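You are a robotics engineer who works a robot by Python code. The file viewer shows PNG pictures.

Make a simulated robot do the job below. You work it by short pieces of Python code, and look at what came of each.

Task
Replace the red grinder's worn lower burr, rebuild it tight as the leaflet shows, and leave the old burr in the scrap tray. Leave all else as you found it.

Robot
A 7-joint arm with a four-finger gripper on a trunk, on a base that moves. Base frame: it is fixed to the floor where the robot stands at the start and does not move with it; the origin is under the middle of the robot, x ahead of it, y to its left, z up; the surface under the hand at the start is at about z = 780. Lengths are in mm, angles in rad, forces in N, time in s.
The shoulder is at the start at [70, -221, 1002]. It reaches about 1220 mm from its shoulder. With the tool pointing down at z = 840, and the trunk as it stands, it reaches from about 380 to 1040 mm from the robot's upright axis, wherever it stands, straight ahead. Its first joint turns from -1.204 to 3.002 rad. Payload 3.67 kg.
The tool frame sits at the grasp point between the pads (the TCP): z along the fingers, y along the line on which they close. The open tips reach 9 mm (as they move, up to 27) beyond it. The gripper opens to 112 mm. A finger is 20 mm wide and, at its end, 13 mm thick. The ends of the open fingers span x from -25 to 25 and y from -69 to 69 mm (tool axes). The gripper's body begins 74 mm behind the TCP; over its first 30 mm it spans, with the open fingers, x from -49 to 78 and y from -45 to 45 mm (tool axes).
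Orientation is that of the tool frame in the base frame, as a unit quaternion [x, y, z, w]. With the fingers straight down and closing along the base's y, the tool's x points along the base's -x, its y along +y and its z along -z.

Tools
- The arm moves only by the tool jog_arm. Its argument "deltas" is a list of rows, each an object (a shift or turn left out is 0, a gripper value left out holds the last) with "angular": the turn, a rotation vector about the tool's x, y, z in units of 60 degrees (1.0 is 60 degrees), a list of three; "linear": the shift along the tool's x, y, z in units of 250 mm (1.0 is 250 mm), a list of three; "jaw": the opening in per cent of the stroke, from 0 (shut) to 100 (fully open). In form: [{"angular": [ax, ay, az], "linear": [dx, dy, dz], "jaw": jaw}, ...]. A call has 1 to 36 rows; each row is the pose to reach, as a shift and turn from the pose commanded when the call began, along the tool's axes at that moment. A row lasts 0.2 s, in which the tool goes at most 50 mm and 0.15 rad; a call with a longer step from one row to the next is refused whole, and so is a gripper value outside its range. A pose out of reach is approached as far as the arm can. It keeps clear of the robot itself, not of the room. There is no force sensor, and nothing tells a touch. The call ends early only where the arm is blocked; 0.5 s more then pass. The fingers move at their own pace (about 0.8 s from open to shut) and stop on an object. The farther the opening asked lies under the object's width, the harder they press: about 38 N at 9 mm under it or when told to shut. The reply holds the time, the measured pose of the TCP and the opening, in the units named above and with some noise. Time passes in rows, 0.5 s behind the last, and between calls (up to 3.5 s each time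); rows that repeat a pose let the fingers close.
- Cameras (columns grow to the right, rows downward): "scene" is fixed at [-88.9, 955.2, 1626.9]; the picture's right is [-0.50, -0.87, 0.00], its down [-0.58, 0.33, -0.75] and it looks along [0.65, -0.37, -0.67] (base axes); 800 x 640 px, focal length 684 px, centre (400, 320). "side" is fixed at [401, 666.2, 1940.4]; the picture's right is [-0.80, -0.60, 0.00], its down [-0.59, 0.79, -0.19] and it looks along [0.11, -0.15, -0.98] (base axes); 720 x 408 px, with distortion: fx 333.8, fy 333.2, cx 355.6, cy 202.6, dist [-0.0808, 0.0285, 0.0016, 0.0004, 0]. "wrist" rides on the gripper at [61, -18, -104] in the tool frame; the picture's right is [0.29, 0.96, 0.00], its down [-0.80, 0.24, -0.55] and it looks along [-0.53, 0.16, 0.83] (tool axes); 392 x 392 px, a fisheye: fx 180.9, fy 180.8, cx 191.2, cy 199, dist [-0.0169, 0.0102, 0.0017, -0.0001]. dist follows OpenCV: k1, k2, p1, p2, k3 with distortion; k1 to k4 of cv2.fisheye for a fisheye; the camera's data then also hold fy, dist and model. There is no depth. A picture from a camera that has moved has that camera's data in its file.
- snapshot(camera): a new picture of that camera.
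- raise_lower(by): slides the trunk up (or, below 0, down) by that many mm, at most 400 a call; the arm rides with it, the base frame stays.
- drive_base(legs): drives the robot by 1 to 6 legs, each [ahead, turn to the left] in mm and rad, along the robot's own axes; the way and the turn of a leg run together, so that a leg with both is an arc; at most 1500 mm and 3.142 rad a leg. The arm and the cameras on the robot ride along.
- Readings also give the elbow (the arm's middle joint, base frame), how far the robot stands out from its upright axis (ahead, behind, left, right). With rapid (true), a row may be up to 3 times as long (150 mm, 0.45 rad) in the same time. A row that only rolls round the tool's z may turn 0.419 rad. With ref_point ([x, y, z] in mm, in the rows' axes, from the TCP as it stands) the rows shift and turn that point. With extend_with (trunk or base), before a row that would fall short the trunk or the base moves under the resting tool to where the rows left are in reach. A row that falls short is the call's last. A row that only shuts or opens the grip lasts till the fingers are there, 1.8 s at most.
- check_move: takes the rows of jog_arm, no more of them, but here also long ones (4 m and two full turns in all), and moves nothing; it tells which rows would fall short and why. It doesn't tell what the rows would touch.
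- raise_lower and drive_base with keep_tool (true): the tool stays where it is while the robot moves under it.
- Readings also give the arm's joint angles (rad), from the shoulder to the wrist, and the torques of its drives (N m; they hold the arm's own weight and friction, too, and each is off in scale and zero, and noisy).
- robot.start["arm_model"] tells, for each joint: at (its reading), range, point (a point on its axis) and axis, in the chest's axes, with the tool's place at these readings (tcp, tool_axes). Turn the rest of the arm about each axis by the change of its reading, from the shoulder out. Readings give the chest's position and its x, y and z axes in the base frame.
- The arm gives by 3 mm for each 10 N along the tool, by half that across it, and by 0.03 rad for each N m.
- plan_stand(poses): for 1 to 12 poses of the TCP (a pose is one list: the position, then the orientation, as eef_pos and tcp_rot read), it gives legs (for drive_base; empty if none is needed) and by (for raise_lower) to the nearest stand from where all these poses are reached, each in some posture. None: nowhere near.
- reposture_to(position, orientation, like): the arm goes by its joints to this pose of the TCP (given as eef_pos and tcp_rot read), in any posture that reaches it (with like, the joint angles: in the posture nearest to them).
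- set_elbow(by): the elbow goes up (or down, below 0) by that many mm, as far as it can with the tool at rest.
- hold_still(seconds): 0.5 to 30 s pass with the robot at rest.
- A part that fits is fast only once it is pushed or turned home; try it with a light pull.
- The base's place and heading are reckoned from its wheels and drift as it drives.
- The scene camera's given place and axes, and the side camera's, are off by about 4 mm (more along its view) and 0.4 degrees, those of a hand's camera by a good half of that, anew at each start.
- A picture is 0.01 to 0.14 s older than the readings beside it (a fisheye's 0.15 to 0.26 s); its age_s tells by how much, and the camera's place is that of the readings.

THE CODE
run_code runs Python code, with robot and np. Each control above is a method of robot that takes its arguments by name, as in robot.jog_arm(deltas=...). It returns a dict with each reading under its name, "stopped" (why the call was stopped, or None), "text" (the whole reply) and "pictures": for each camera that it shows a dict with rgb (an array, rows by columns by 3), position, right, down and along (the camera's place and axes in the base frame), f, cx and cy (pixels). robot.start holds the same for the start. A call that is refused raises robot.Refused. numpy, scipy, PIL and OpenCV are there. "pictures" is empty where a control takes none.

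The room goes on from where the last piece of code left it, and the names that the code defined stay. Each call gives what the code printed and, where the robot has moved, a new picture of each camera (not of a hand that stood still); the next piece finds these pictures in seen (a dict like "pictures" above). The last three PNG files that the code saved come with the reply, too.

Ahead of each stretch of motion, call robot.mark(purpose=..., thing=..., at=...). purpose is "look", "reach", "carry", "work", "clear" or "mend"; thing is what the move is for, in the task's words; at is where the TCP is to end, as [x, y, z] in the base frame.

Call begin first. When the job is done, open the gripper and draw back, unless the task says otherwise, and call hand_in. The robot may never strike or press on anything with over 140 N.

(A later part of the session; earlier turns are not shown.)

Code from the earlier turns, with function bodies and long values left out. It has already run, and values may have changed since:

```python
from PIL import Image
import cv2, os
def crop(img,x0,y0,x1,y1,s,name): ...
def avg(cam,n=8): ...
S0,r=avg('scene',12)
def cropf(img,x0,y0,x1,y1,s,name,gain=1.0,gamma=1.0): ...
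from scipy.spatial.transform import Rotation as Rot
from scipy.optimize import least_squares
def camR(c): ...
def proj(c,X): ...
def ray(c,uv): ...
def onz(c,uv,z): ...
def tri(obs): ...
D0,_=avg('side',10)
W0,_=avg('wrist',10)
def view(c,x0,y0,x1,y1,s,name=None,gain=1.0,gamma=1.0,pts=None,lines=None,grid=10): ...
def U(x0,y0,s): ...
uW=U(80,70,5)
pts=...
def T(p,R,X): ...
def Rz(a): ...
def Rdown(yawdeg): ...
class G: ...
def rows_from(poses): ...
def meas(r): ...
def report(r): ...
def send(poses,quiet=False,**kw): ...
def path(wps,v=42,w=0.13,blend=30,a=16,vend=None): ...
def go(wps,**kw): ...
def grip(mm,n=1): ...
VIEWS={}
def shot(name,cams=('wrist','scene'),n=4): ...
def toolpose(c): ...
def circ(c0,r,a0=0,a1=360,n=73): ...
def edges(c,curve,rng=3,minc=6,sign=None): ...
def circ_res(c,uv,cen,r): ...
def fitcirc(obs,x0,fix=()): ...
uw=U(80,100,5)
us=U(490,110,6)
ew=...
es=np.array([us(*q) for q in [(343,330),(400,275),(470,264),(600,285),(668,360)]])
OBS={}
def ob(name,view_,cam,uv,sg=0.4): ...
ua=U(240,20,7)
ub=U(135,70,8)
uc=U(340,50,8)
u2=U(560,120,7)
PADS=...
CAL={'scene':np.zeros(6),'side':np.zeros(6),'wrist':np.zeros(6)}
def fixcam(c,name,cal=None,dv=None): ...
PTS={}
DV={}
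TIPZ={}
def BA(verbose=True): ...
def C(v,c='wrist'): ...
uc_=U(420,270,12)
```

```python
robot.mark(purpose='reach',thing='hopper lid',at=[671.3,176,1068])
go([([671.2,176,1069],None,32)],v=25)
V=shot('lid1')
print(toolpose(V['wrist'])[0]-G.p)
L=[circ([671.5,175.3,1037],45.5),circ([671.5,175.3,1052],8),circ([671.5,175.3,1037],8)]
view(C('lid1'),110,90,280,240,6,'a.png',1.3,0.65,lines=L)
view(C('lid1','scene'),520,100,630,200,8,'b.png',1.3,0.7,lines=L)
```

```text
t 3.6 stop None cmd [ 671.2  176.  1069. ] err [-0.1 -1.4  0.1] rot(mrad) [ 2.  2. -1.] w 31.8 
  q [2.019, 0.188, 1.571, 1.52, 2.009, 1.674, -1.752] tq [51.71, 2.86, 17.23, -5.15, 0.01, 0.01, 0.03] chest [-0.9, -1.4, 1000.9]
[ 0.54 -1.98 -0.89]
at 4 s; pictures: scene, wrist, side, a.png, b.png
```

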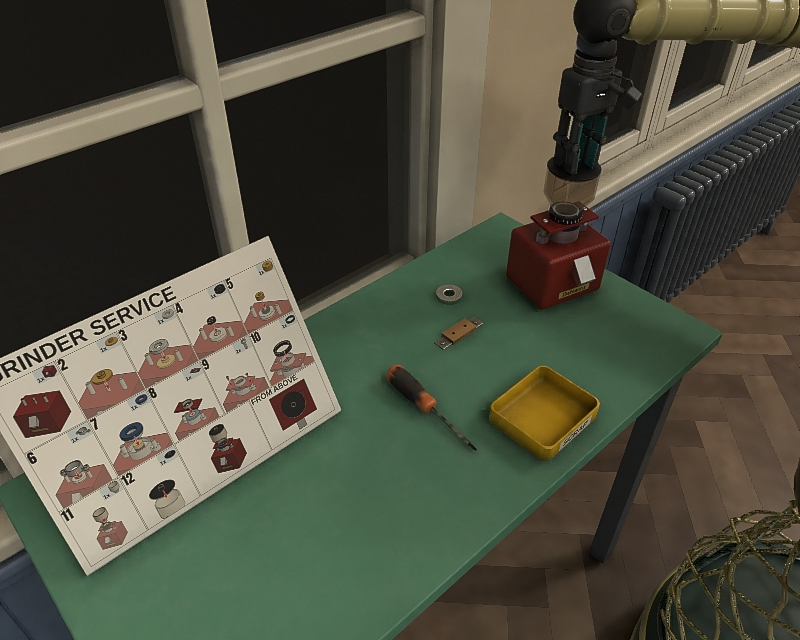

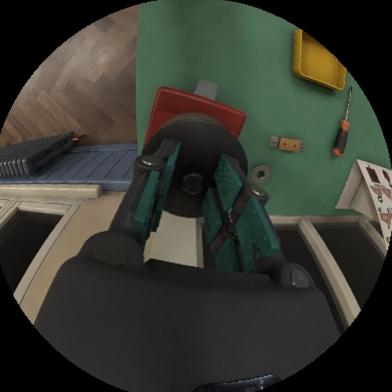

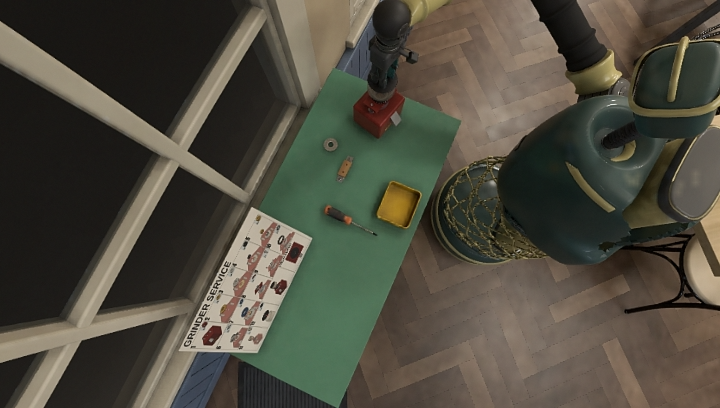

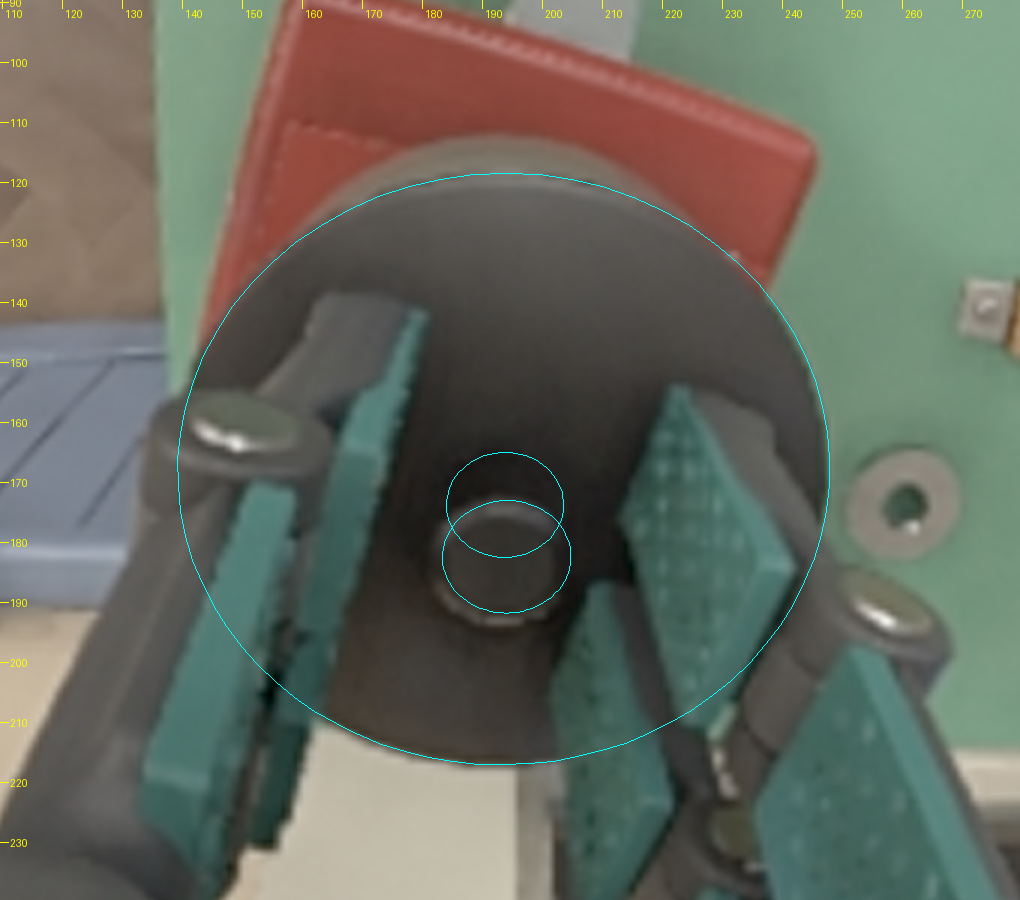

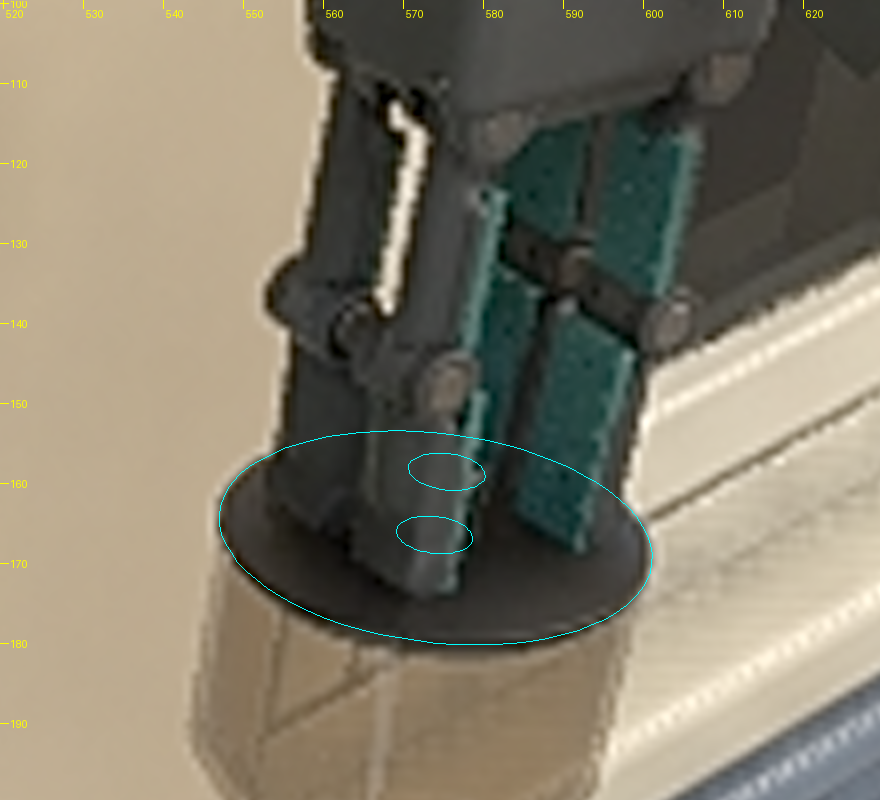

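```python
grip(4)
robot.mark(purpose='carry',thing='hopper lid',at=[675,182,1095])
go([([671.2,176,1094],None,None)],v=20)
V=shot('lid2')
view(C('lid2'),110,90,280,240,6,'a.png',1.3,0.65)
view(C('lid2','scene'),520,100,630,240,8,'b.png',1.3,0.7)
```

```text
t 4.1 stop None cmd [ 671.2  176.  1069. ] err [-0.8 -1.7 -0.5] rot(mrad) [ 2.  2. -1.] w 14.4 
  q [2.019, 0.188, 1.571, 1.522, 2.009, 1.672, -1.752] tq [50.82, 3.44, 17.46, -4.75, -0.02, -0.06, 0.1] chest [-1.0, -1.4, 1000.9]
t 5.0 stop None cmd [ 671.2  176.  1094. ] err [-0.4 -1.5 -0.9] rot(mrad) [2. 2. 3.] w 14.4 
  q [2.042, 0.182, 1.585, 1.492, 2.03, 1.7, -1.765] tq [51.61, 3.72, 16.64, -4.75, -0.1, 0.05, 0.09] chest [-1.0, -1.4, 1000.9]
at 5 s; pictures: scene, wrist, side, a.png, b.png
```

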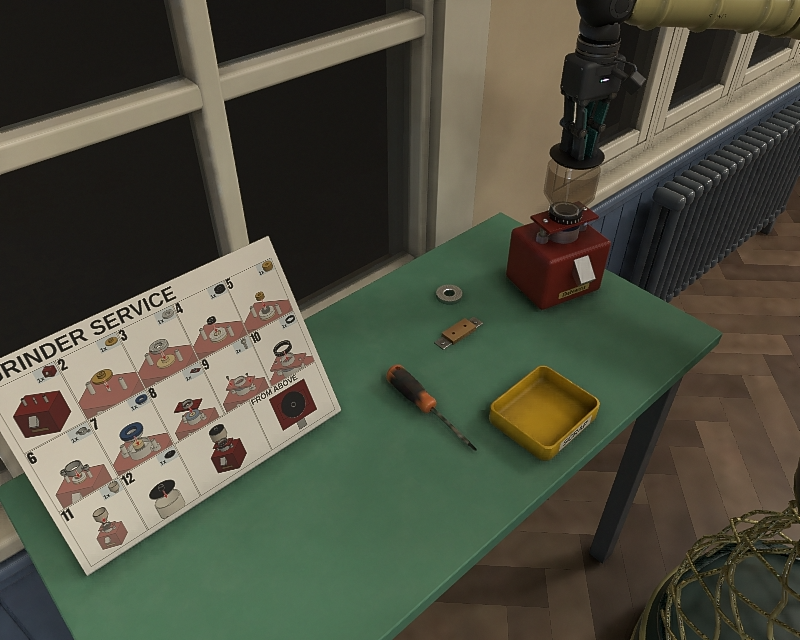

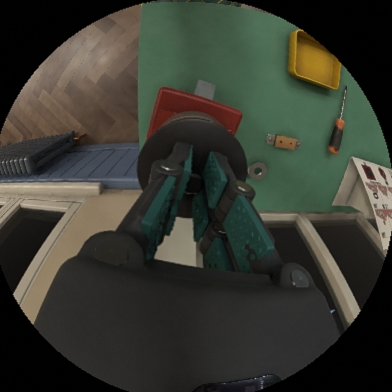

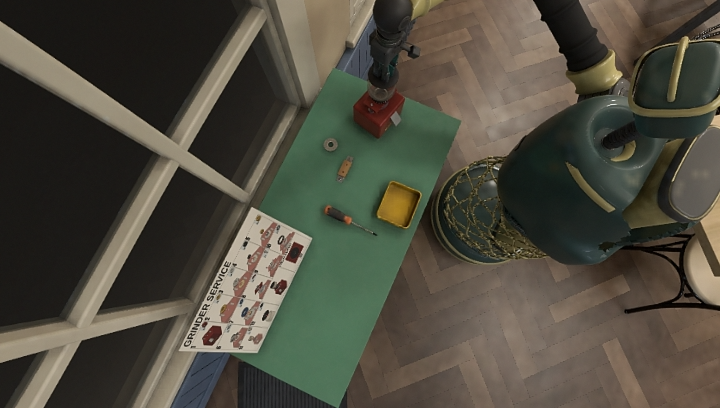

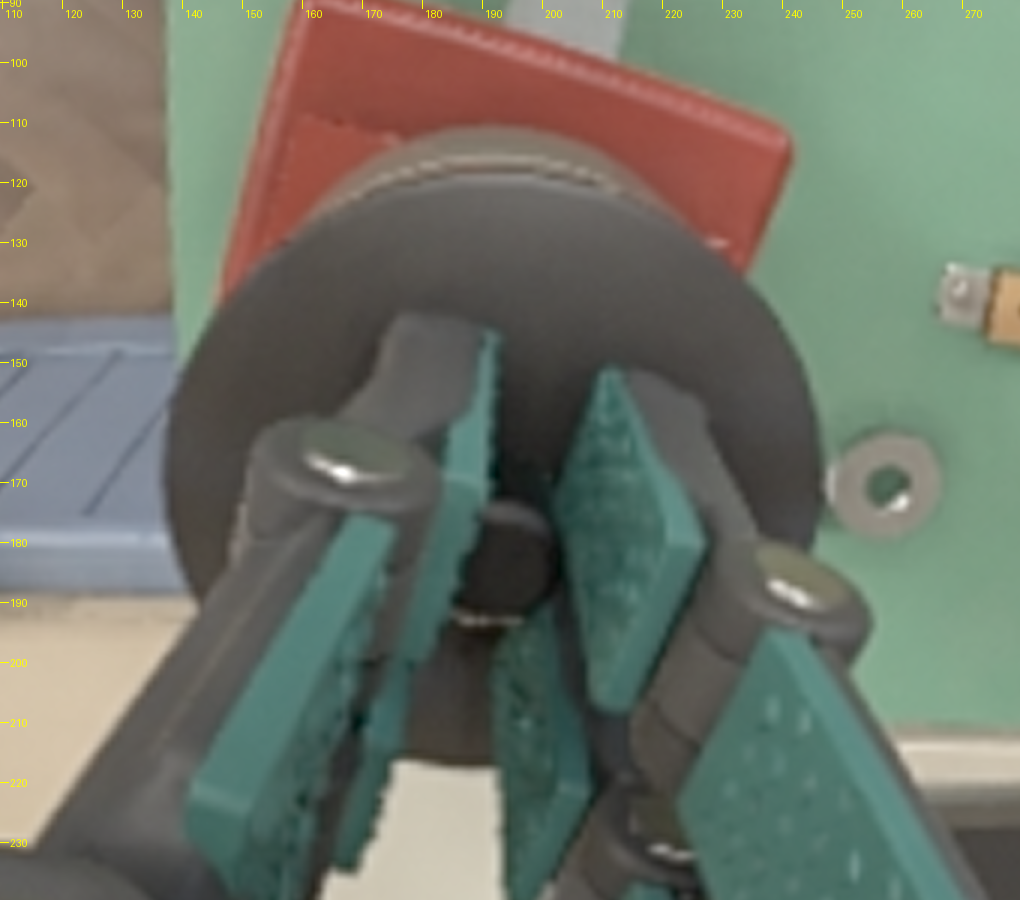

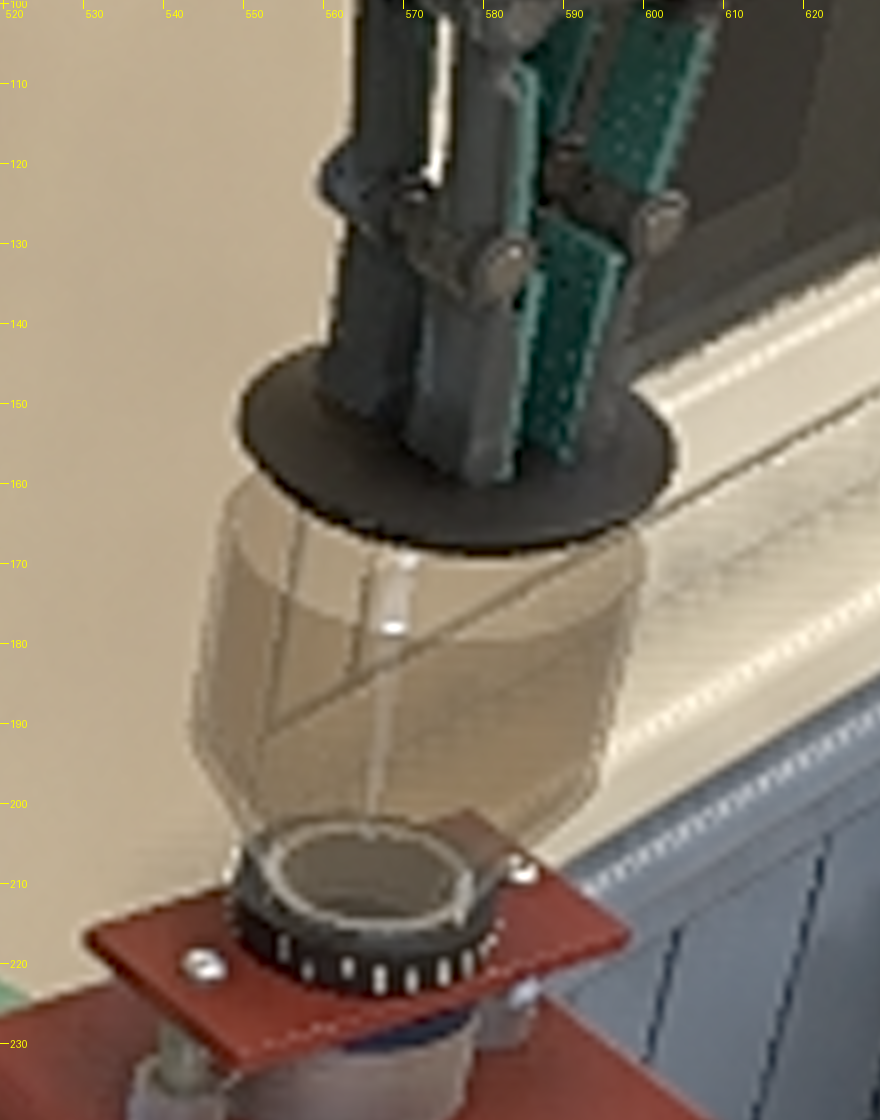

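```python
SPOT={'lid':np.array([818,298.])}
GR={'lid':dict(p=np.array([671.2,176,1069]),yaw=-2,w=14.4)}
robot.mark(purpose='carry',thing='hopper lid',at=[818,298,818])
go([([800,283,1085],None,None),([818,298,900],None,None),([818,298,830],None,None,30),([818,298,819],None,None,7)],blend=60)
V=shot('lid3')
view(C('lid3'),60,60,330,240,4,'a.png',1.3,0.65)
view(C('lid3','scene'),410,190,510,290,8,'b.png',1.3,0.7,lines=[circ([818.3,297.3,787],45.5)])
```

```text
t 8.5 stop None cmd [818. 298. 819.] err [ 1.5 -2.2  4.4] rot(mrad) [ 6. -2. -3.] w 13.6 
  q [1.726, -0.129, 1.395, 1.011, 1.806, 1.485, -1.99] tq [36.8, -3.77, 5.24, 4.54, -1.22, 0.07, 0.1] chest [-1.3, -0.6, 1002.4]
at 8 s; pictures: scene, wrist, side, a.png, b.png
```

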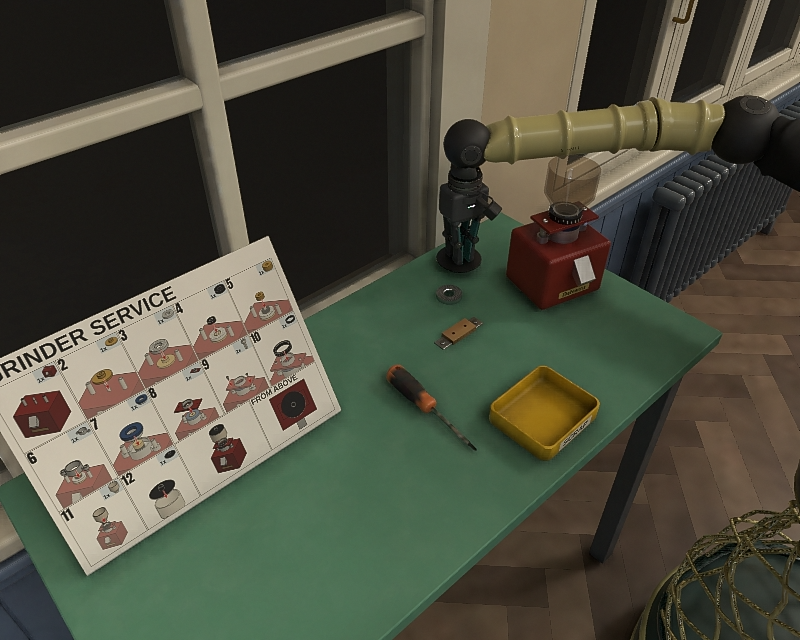

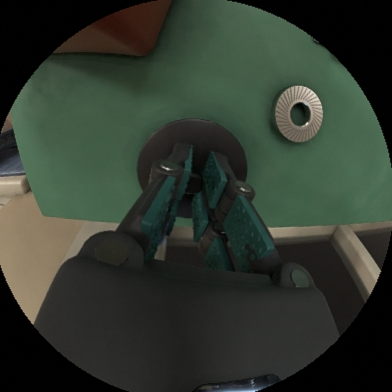

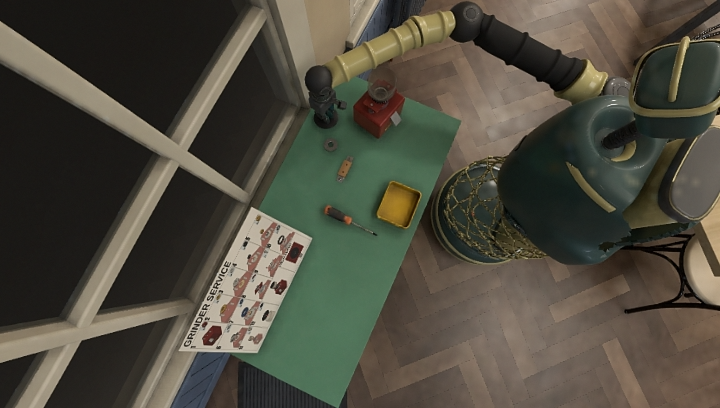

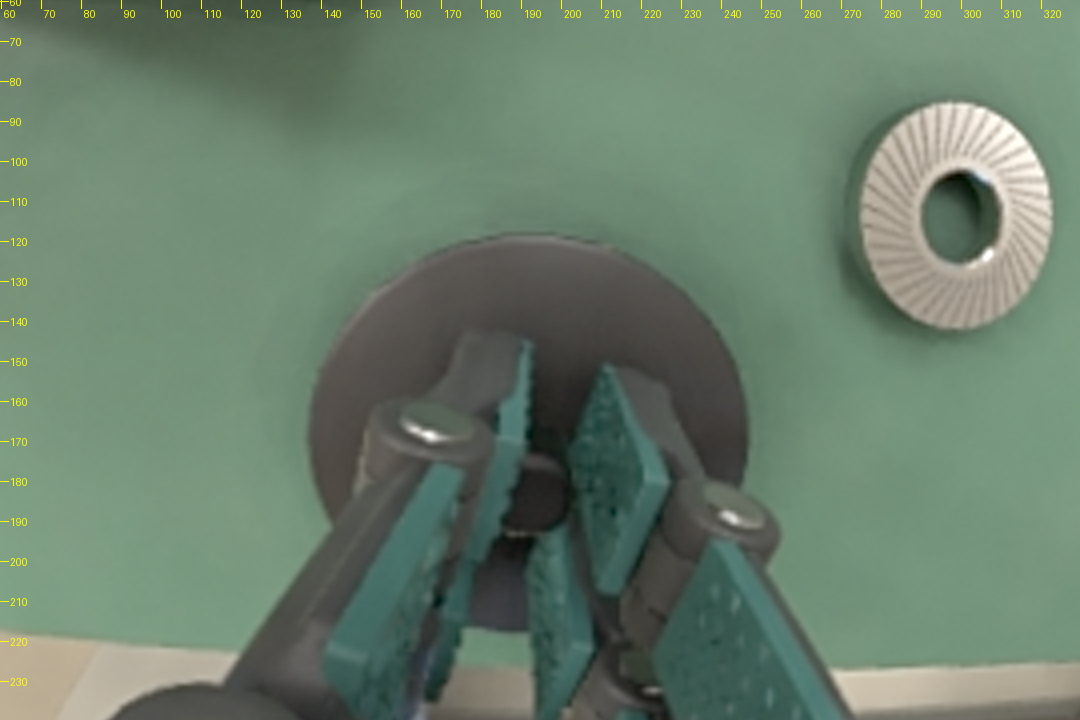

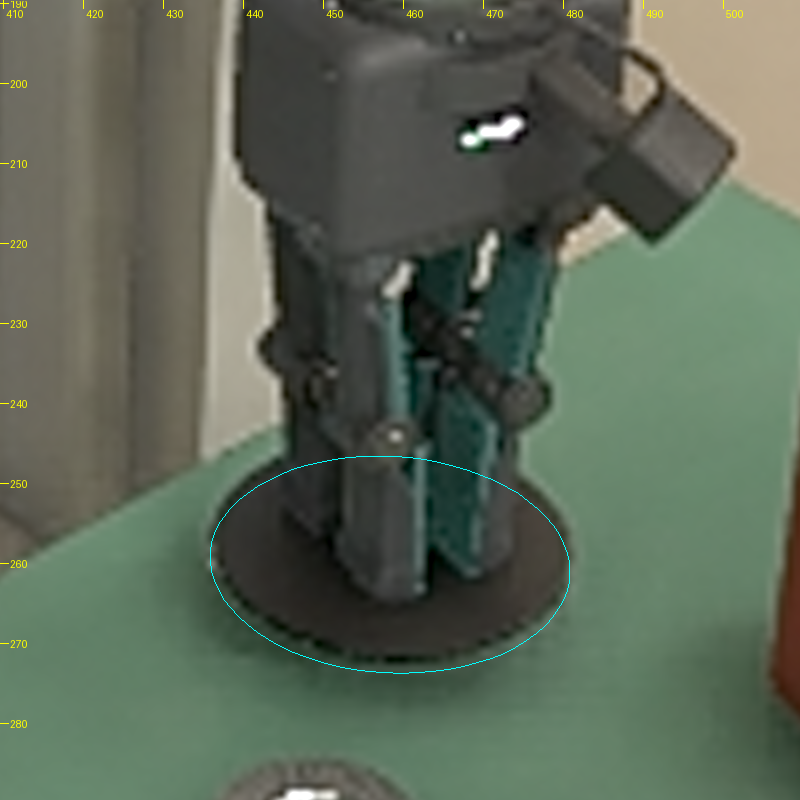

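```python
AM=robot.start['arm_model']
AT=np.array(AM['at']); APT=np.array(AM['point']); AAX=np.array(AM['axis']); AAX/=np.linalg.norm(AAX,axis=1,keepdims=True)
ATCP=np.array(AM['tcp']); AR=np.array(AM['tool_axes']).T
def fk(q,chest=(-1,-1.3,1000.9)):
    R=np.eye(3); t=np.zeros(3); P=[]; A=[]
    for i in range(7):
        P.append(R@APT[i]+t); A.append(R@AAX[i])
        Ri=Rot.from_rotvec(AAX[i]*(q[i]-AT[i])).as_matrix()
        t=R@(APT[i]-Ri@APT[i])+t; R=R@Ri
    c=np.array(chest)
    return R@ATCP+t+c,R@AR,np.array(P)+c,np.array(A)
def jac(q):
    p,R,P,A=fk(q); return np.r_[np.cross(A,p-P).T/1000,A.T]
for l in G.log:
    r=l['r']; p,R,P,A=fk(r['joint angles'],r['chest position'])
    print(p-l['p'],np.array(r['eef_pos'])-l['p'],Rot.from_matrix(R@l['R'].T).as_rotvec()*1000,r['elbow'],P[3],P[5])
r=G.last; p,R,P,A=fk(r['joint angles'],r['chest position'])
seg=np.linspace(P[4],P[5],50); rim=circ([671.5,175,1034],44)
print('forearm axis to hopper rim',np.linalg.norm(seg[:,None]-rim[None],axis=2).min())
print(np.abs(VIEWS['lid3']['scene']['rgb'][185:235,535:605]-VIEWS['lid2']['scene']['rgb'][185:235,535:605]).mean())
view(C('lid3','scene'),480,90,680,250,5,'b.png',1.3,0.7,lines=[rim,seg])
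view(C('lid3','side'),300,0,480,140,6,'a.png',1.3,0.7,lines=[rim,seg])
```

```text
[-1.08 -2.38 -1.1 ] [ 0.3 -2.  -0.8] [2.28 0.97 0.98] [530.2, -278.9, 1242.4] [ 527.34 -278.83 1242.65] [ 666.07  174.12 1328.4 ]
[-1.6  -2.38 -0.43] [-0.1 -1.4  0.1] [-0.14  1.06  0.26] [535.7, -281.8, 1226.0] [ 535.46 -284.1  1225.41] [ 669.76  173.66 1290.07]
[-2.44 -1.84 -0.82] [-0.8 -1.7 -0.5] [0.95 0.63 2.06] [535.7, -281.8, 1226.0] [ 535.36 -284.1  1225.41] [ 668.84  173.95 1289.68]
[-2.67 -2.41 -0.58] [-0.4 -1.5 -0.9] [1.23 1.73 2.14] [529.4, -280.3, 1236.3] [ 530.17 -281.   1236.7 ] [ 668.85  173.33 1314.92]
[-0.99 -1.65  4.05] [ 1.5 -2.2  4.4] [ 3.71 -1.77 -0.01] [576.9, -118.2, 1073.9] [ 574.45 -119.44 1075.23] [ 816.56  295.53 1044.55]
forearm axis to hopper rim 41.501876487004026
3.0187857
Traceback (most recent call last):
  File "code16", line 23, in <module>
    view(C('lid3','side'),300,0,480,140,6,'a.png',1.3,0.7,lines=[rim,seg])
         ~^^^^^^^^^^^^^^^
  File "code10", line 67, in C
    def C(v,c='wrist'): return fixcam(VIEWS[v][c],c,None,DV.get(v) if c=='wrist' else None)
                                      ~~~~~~~~^^^
KeyError: 'side'
at 8 s; pictures: b.png
```

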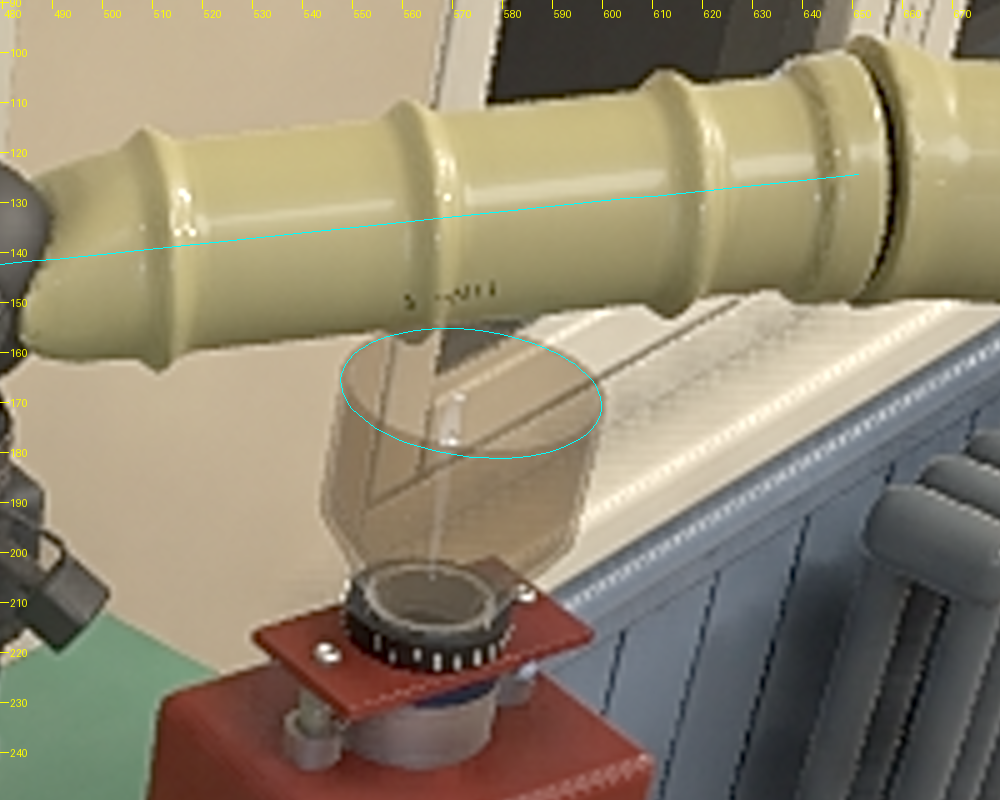

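```python
def gbasis(q):
    p,R,P,A=fk(q); g=np.array([0,0,-9.81]); B=[]
    for X,n in (((P[1]+P[3])/2,3),(P[3],3),((P[4]+P[5])/2,5),(p-R[:,2]*130,7)):
        t=np.zeros(7)
        for i in range(n): t[i]=-A[i]@np.cross((X-P[i])/1000,g)
        B.append(t)
    return np.array(B).T
rs=[robot.start]+[l['r'] for l in G.log[:-1]]
Bm=np.vstack([gbasis(r['joint angles']) for r in rs]); y=np.concatenate([r['joint torques'] for r in rs])
from scipy.optimize import nnls
m,_=nnls(Bm,y); print(m,(Bm@m-y).reshape(-1,7))
r=G.last; q=r['joint angles']; d=np.array(r['joint torques'])-gbasis(q)@m; print('ext',d)
p,R,P,A=fk(q)
D=np.linalg.norm(seg[:,None]-rim[None],axis=2); i,j=np.unravel_index(D.argmin(),D.shape); print(rim[j],(seg[i]-rim[j])/D.min())
for nm,X,n in (('lid',p+R[:,2]*38,7),('arm',rim[j],5)):
    J=np.zeros((7,3))
    for k in range(n): J[k]=-np.cross(A[k],(X-P[k])/1000)
    Wt=np.array([1,1,1,1,4,4,4.])
    F=np.linalg.lstsq(J*Wt[:,None],d*Wt,rcond=None)[0]; print(nm,F,J@F-d)
c=C('lid3'); uu=U(60,60,4)
eb=np.array([uu(*q) for q in [(955,101),(890,135),(861,215),(890,300),(950,329),(1020,296),(1052,210),(1020,131)]])
ub_=U(420,270,12); eb2=np.array([ub_(*q) for q in [(350,174),(190,272),(511,272),(350,377),(240,204),(465,203),(465,345)]])
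print(fitcirc([(c,eb),(C('start','scene'),eb2)],[741,370,787,23]))
```

```text
[0.   5.53 4.71 0.  ] [[-0.04  0.14 -0.2  -0.93  0.06 -0.01 -0.07]
 [ 0.44 -0.18 -0.48 -1.33  0.05  0.02 -0.12]
 [-0.25  0.47 -0.83 -0.84 -0.01 -0.01 -0.03]
 [ 0.61 -0.11 -1.05 -1.25  0.02  0.06 -0.1 ]
 [-0.55 -0.15 -0.51 -1.44  0.1  -0.05 -0.09]]
ext [-21.9   -7.29  -9.47   8.08  -1.22   0.07   0.1 ]
[ 712.85  159.95 1034.  ] [ 0.74 -0.33  0.58]
lid [-0.22 -1.72 29.3 ] [ 0.02  3.84 -2.05 -4.5   1.37 -0.46 -0.1 ]
arm [20.64  4.16 35.54] [-0.3   0.05 -0.06 -0.27  0.35 -0.07 -0.1 ]
(array([740.46, 369.94, 787.34,  25.42]), np.float64(0.3415644383636892))
at 8 s; pictures: none, as the robot has not moved
```

```python
robot.mark(purpose='mend',thing='lift the forearm clear of the hopper',at=[818,298,821])
r=robot.raise_lower(by=250,keep_tool=True); G.last=r; print(r['text'])
def clear(r,rim=rim):
    p,R,P,A=fk(r['joint angles'],r['chest position']); seg=np.linspace(P[4],P[5],50)
    return np.linalg.norm(seg[:,None]-rim[None],axis=2).min()
def extF(r,off=30):
    q=r['joint angles']; d=np.array(r['joint torques'])-gbasis(q)@m
    p,R,P,A=fk(q); X=p+R[:,2]*off
    J=np.array([-np.cross(A[k],(X-P[k])/1000) for k in range(7)]); Wt=np.array([1,1,1,1,4,4,4.])
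    return np.linalg.lstsq(J*Wt[:,None],d*Wt,rcond=None)[0],d
print(clear(r),extF(r))
V=shot('lid4'); print(toolpose(V['wrist'])[0])
a=VIEWS['lid2']['scene']['rgb']; b=V['scene']['rgb']
print(cv2.phaseCorrelate(a[190:310,505:612,0].astype(np.float64),b[190:310,505:612,0].astype(np.float64)))
view(C('lid4','scene'),420,90,680,320,4,'b.png',1.3,0.7,lines=[rim])
```

```text
time_s: 12.8
eef_pos: [817.4, 296.6, 817.6]
tcp_rot: [0.018, 1.0, 0.001, 0.0]
gripper_width: 13.6
joint angles: [1.456, -0.188, 1.241, 0.888, 1.681, 1.26, -2.03]
joint torques: [59.6, -3.03, 12.59, 0.05, -0.1, 0.01, 0.16]
elbow: [570.4, -90.7, 1182.8]
trunk travel left (down, up): [-700.0, 140.0]
robot x, y, heading: [0.2, -4.8, -0.001]
stands out: [879.0, 280.0, 358.0, 300.0]
chest position: [0.7, -0.3, 1252.4]
chest axes: [[1.0, 0.0, -0.0002], [0.0, 1.0, 0.0], [0.0002, 0.0, 1.0]]
63.52302944227818 (array([ 0.35,  0.06, -1.09]), array([ 1.3 , -0.21, -0.63,  2.07, -0.1 ,  0.01,  0.16]))
[818.79 297.01 817.68]
((-0.03053672952715658, -0.02312536902478257), 0.9653904764460299)
at 13 s; pictures: scene, wrist, side, b.png
```

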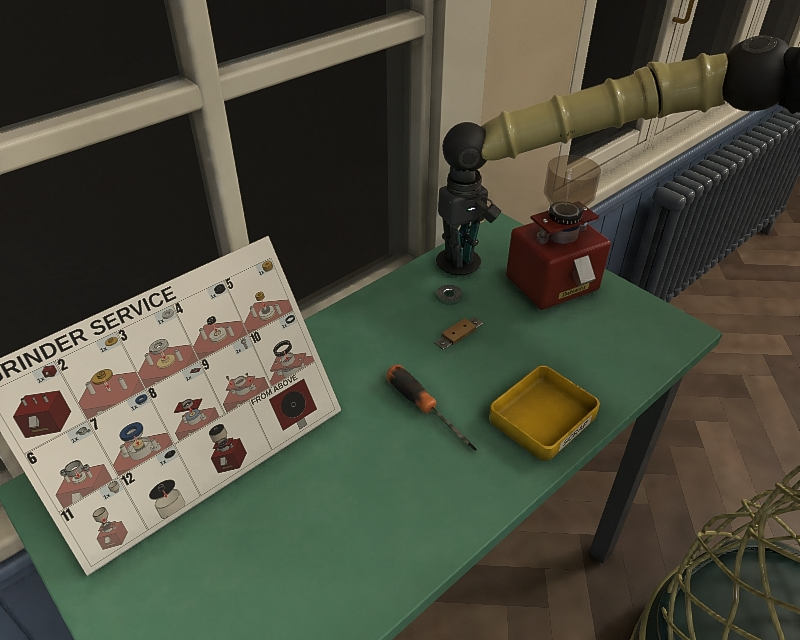

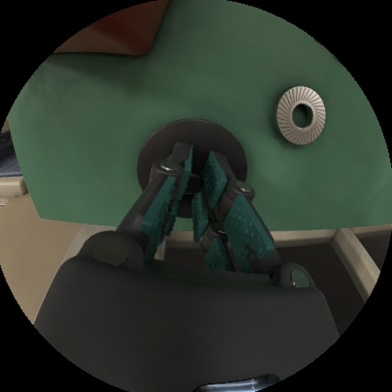

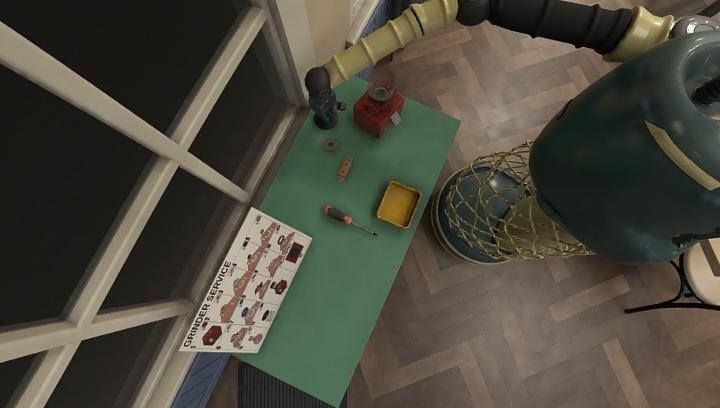

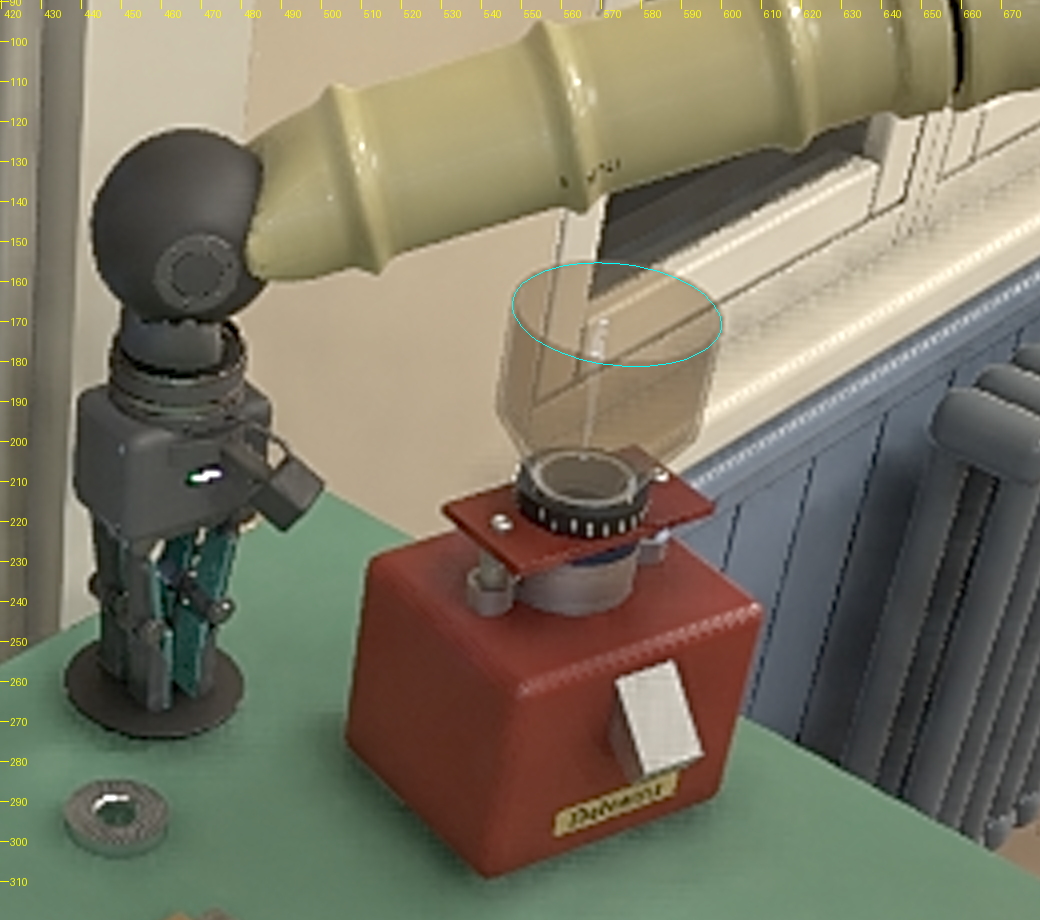

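```python
def tipz(w): return 27-(62-np.sqrt(62**2-(w/2-12)**2))
_report=report
def report(r):
    p,R=meas(r); e=Rot.from_matrix(R@G.R.T).as_rotvec(); F,d=extF(r)
    print('t',r['time_s'],'stop',r['stopped'],'cmd',G.p,'err',p-G.p,'rot',(e*1000).round(0),'w',r['gripper_width'],'F',F.round(1),'t7',r['joint torques'][6],'\n    q',r['joint angles'],'elbow',r['elbow'],'chestz',r['chest position'][2])
robot.mark(purpose='carry',thing='hopper lid',at=[818,298,817])
go([([818,298,816.8],None,None)])
GR['lid']['park']=G.p.copy()
robot.mark(purpose='clear',thing='hopper lid',at=[818,298,817])
grip(32)
robot.mark(purpose='reach',thing='hopper',at=[671.5,176,1062])
go([([818,298,900],None,40),([795,278,1068],None,90),([671.7,176,1062],None,112.4)],blend=50)
V=shot('hop0')
L=[circ([671.7,174.5,1034],44)]
view(C('hop0'),90,80,300,260,5,'a.png',1.3,0.7,lines=L)
```

```text
t 13.3 stop None cmd [818.  298.  816.8] err [ 0.6 -1.2  0.2] rot [ 2. -0. -1.] w 13.6 F [ 0.1 -0.4 -2.3] t7 0.15 
    q [1.454, -0.19, 1.241, 0.885, 1.681, 1.26, -2.032] elbow [569.3, -87.2, 1180.3] chestz 1252.4
t 13.9 stop None cmd [818.  298.  816.8] err [ 0.9 -1.4 -0.2] rot [ 2. -0. -1.] w 32.0 F [ 0.7 -0.3 -0.8] t7 0.13 
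    q [1.452, -0.19, 1.241, 0.883, 1.681, 1.26, -2.033] elbow [569.3, -87.2, 1180.3] chestz 1252.4
t 17.0 stop None cmd [ 671.7  176.  1062. ] err [-1.  -0.4  0.9] rot [-4.  0.  3.] w 111.0 F [ 1.1  0.4 -0.1] t7 0.13 
    q [1.798, 0.201, 1.367, 1.684, 1.778, 1.393, -1.667] elbow [575.3, -290.8, 1362.2] chestz 1252.4
at 17 s; pictures: scene, wrist, side, a.png
```

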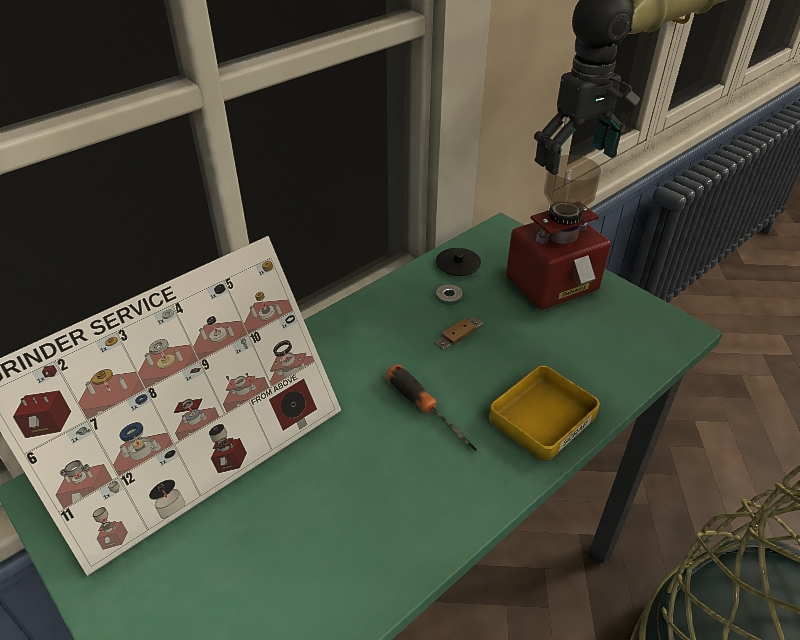

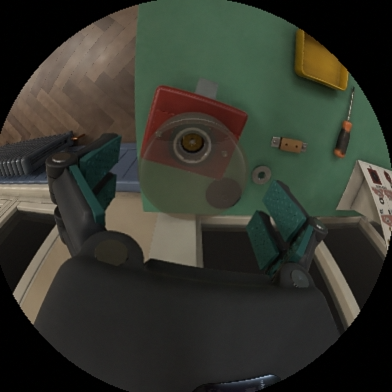

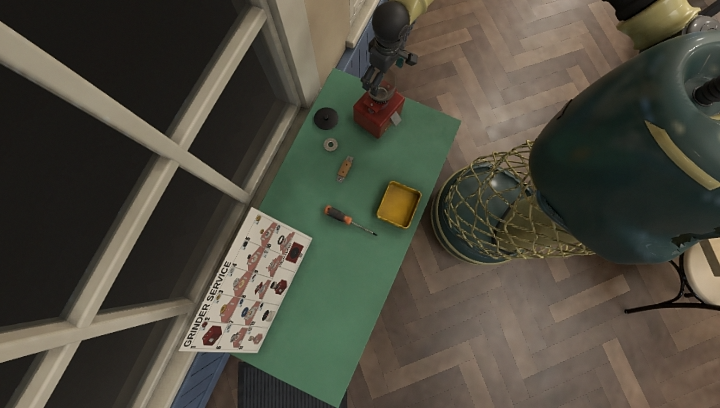

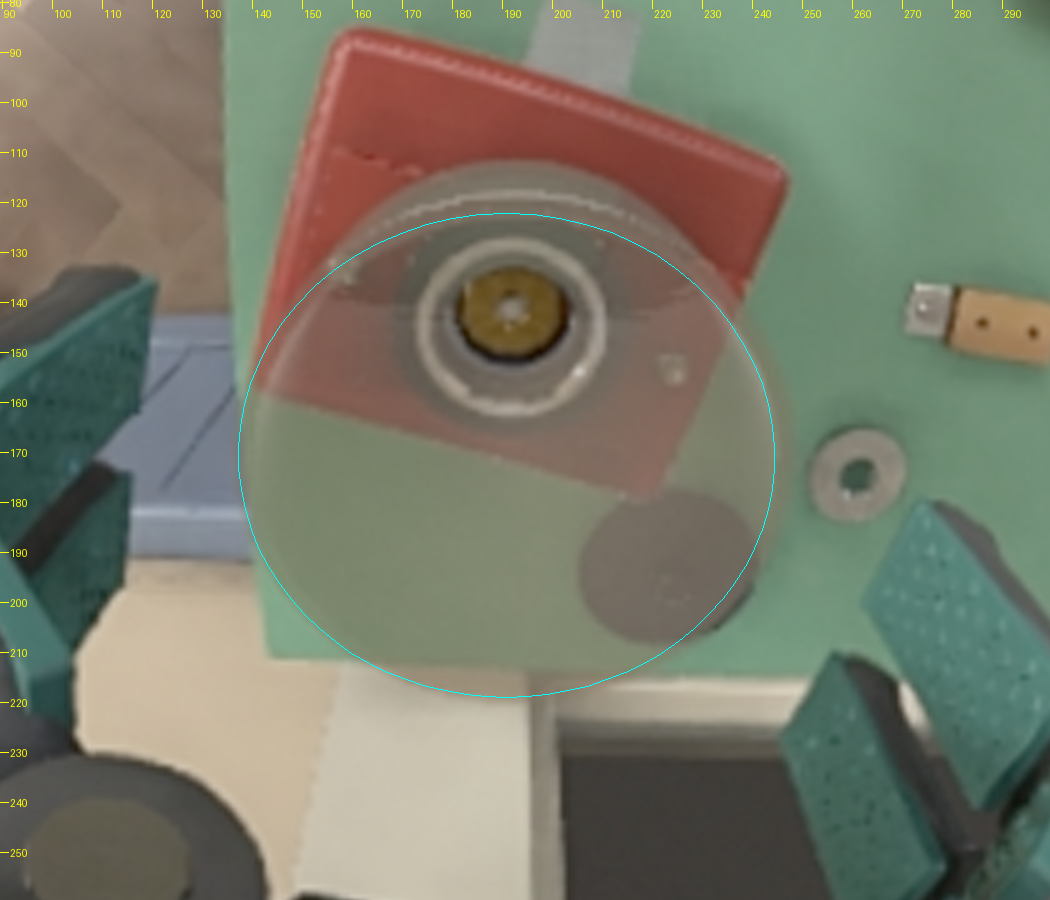

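```python
old=VIEWS['hop0']['wrist']
V=shot('hop0'); c=V['wrist']
print(old['position'],c['position'],old['age_s'],c['age_s'],np.abs(old['rgb']-c['rgb']).mean())
print(toolpose(c)[0]-G.p,Rot.from_matrix(toolpose(c)[1]@G.R.T).as_rotvec()*1000)
view(C('hop0'),125,95,260,230,8,'a.png',1.3,0.7,lines=[circ([671.7,174.5,1034],44)])
```

```text
[ 609.   159.6 1165.5] [ 609.   159.6 1165.5] 0.208 0.208 1.4984934
[-1.14 -0.63 -0.54] [-3.23 -0.26  3.91]
at 17 s; pictures: a.png
```

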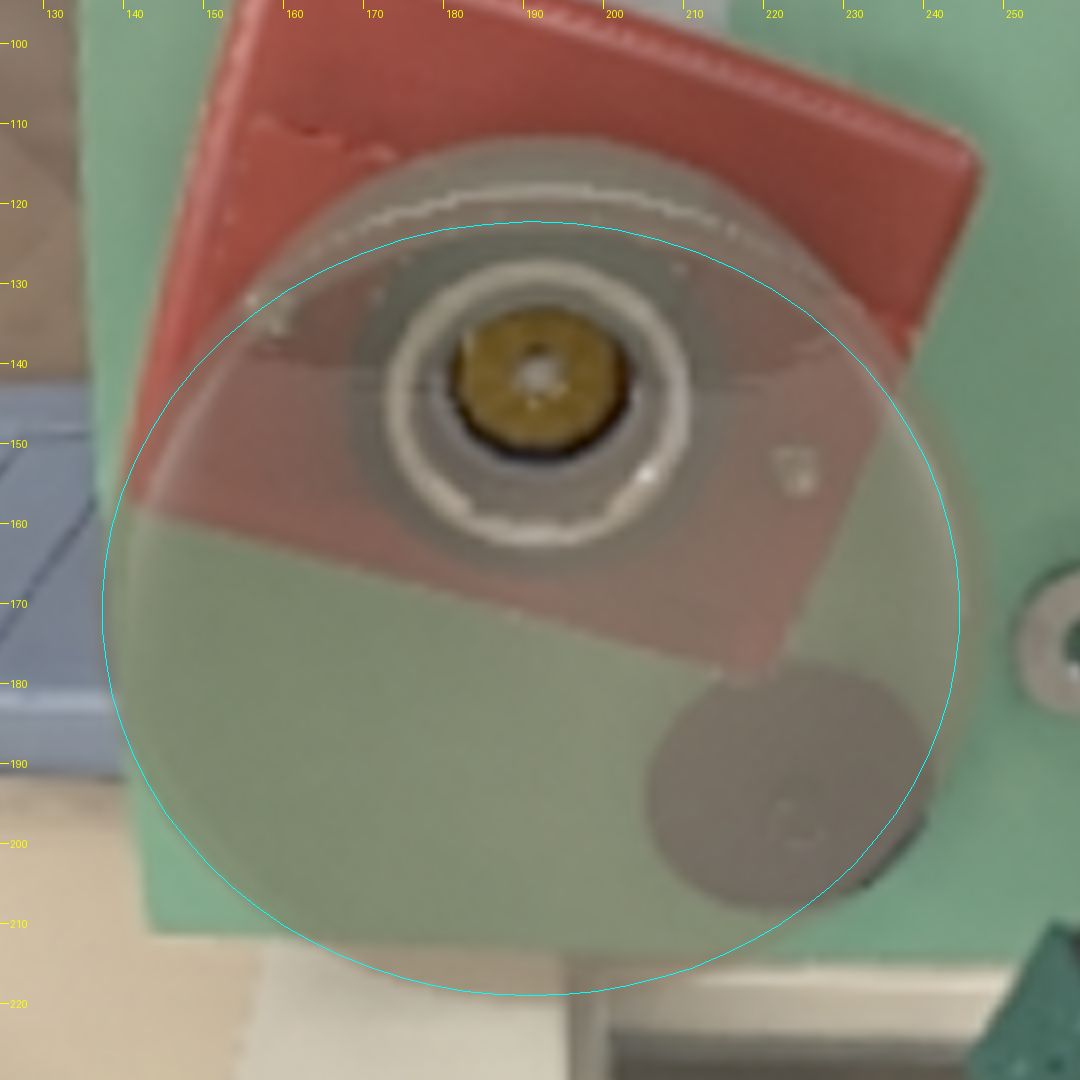

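```python
robot.mark(purpose='reach',thing='hopper',at=[671.3,176.5,1018])
go([([671.3,176.5,1018],None,104)],v=25)
grip(82)
GR['hopper']=dict(p=G.p.copy(),yaw=-2,w=G.last['gripper_width'])
V=shot('hop1')
robot.mark(purpose='work',thing='hopper',at=[671.3,176.5,1026])
go([([671.3,176.5,1026],None,None)],v=4)
V=shot('hop2')
def two(va,vb,cam,box,s,name,gain=1.3,gamma=0.7,**kw):
    a=view(C(va,cam),*box,s,None,gain,gamma,**kw); b=view(C(vb,cam),*box,s,None,gain,gamma,**kw)
    im=Image.new('RGB',(a.width*2,a.height)); im.paste(a,(0,0)); im.paste(b,(a.width,0)); im.save(name)
two('hop1','hop2','scene',(520,140,620,260),7,'a.png')
```

```text
t 18.6 stop None cmd [ 671.3  176.5 1018. ] err [-1.4 -1.9 -0.5] rot [-2.  4.  5.] w 103.3 F [ 1.2  0.1 -2.2] t7 0.08 
    q [1.756, 0.192, 1.328, 1.684, 1.737, 1.349, -1.658] elbow [582.5, -287.4, 1341.0] chestz 1252.3
t 19.2 stop None cmd [ 671.3  176.5 1018. ] err [-1.5 -1.9  1. ] rot [-2.  4.  5.] w 88.4 F [ 0.5 -0.3  1.3] t7 0.15 
    q [1.756, 0.192, 1.328, 1.682, 1.737, 1.351, -1.66] elbow [578.1, -286.5, 1337.6] chestz 1252.4
t 20.4 stop None cmd [ 671.3  176.5 1026. ] err [-0.6 -1.3  0.3] rot [-2.  4.  3.] w 88.4 F [ 0.8 -0.3 -1.5] t7 0.03 
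    q [1.766, 0.194, 1.333, 1.684, 1.745, 1.358, -1.66] elbow [579.4, -288.4, 1344.5] chestz 1252.4
at 20 s; pictures: scene, wrist, side, a.png
```

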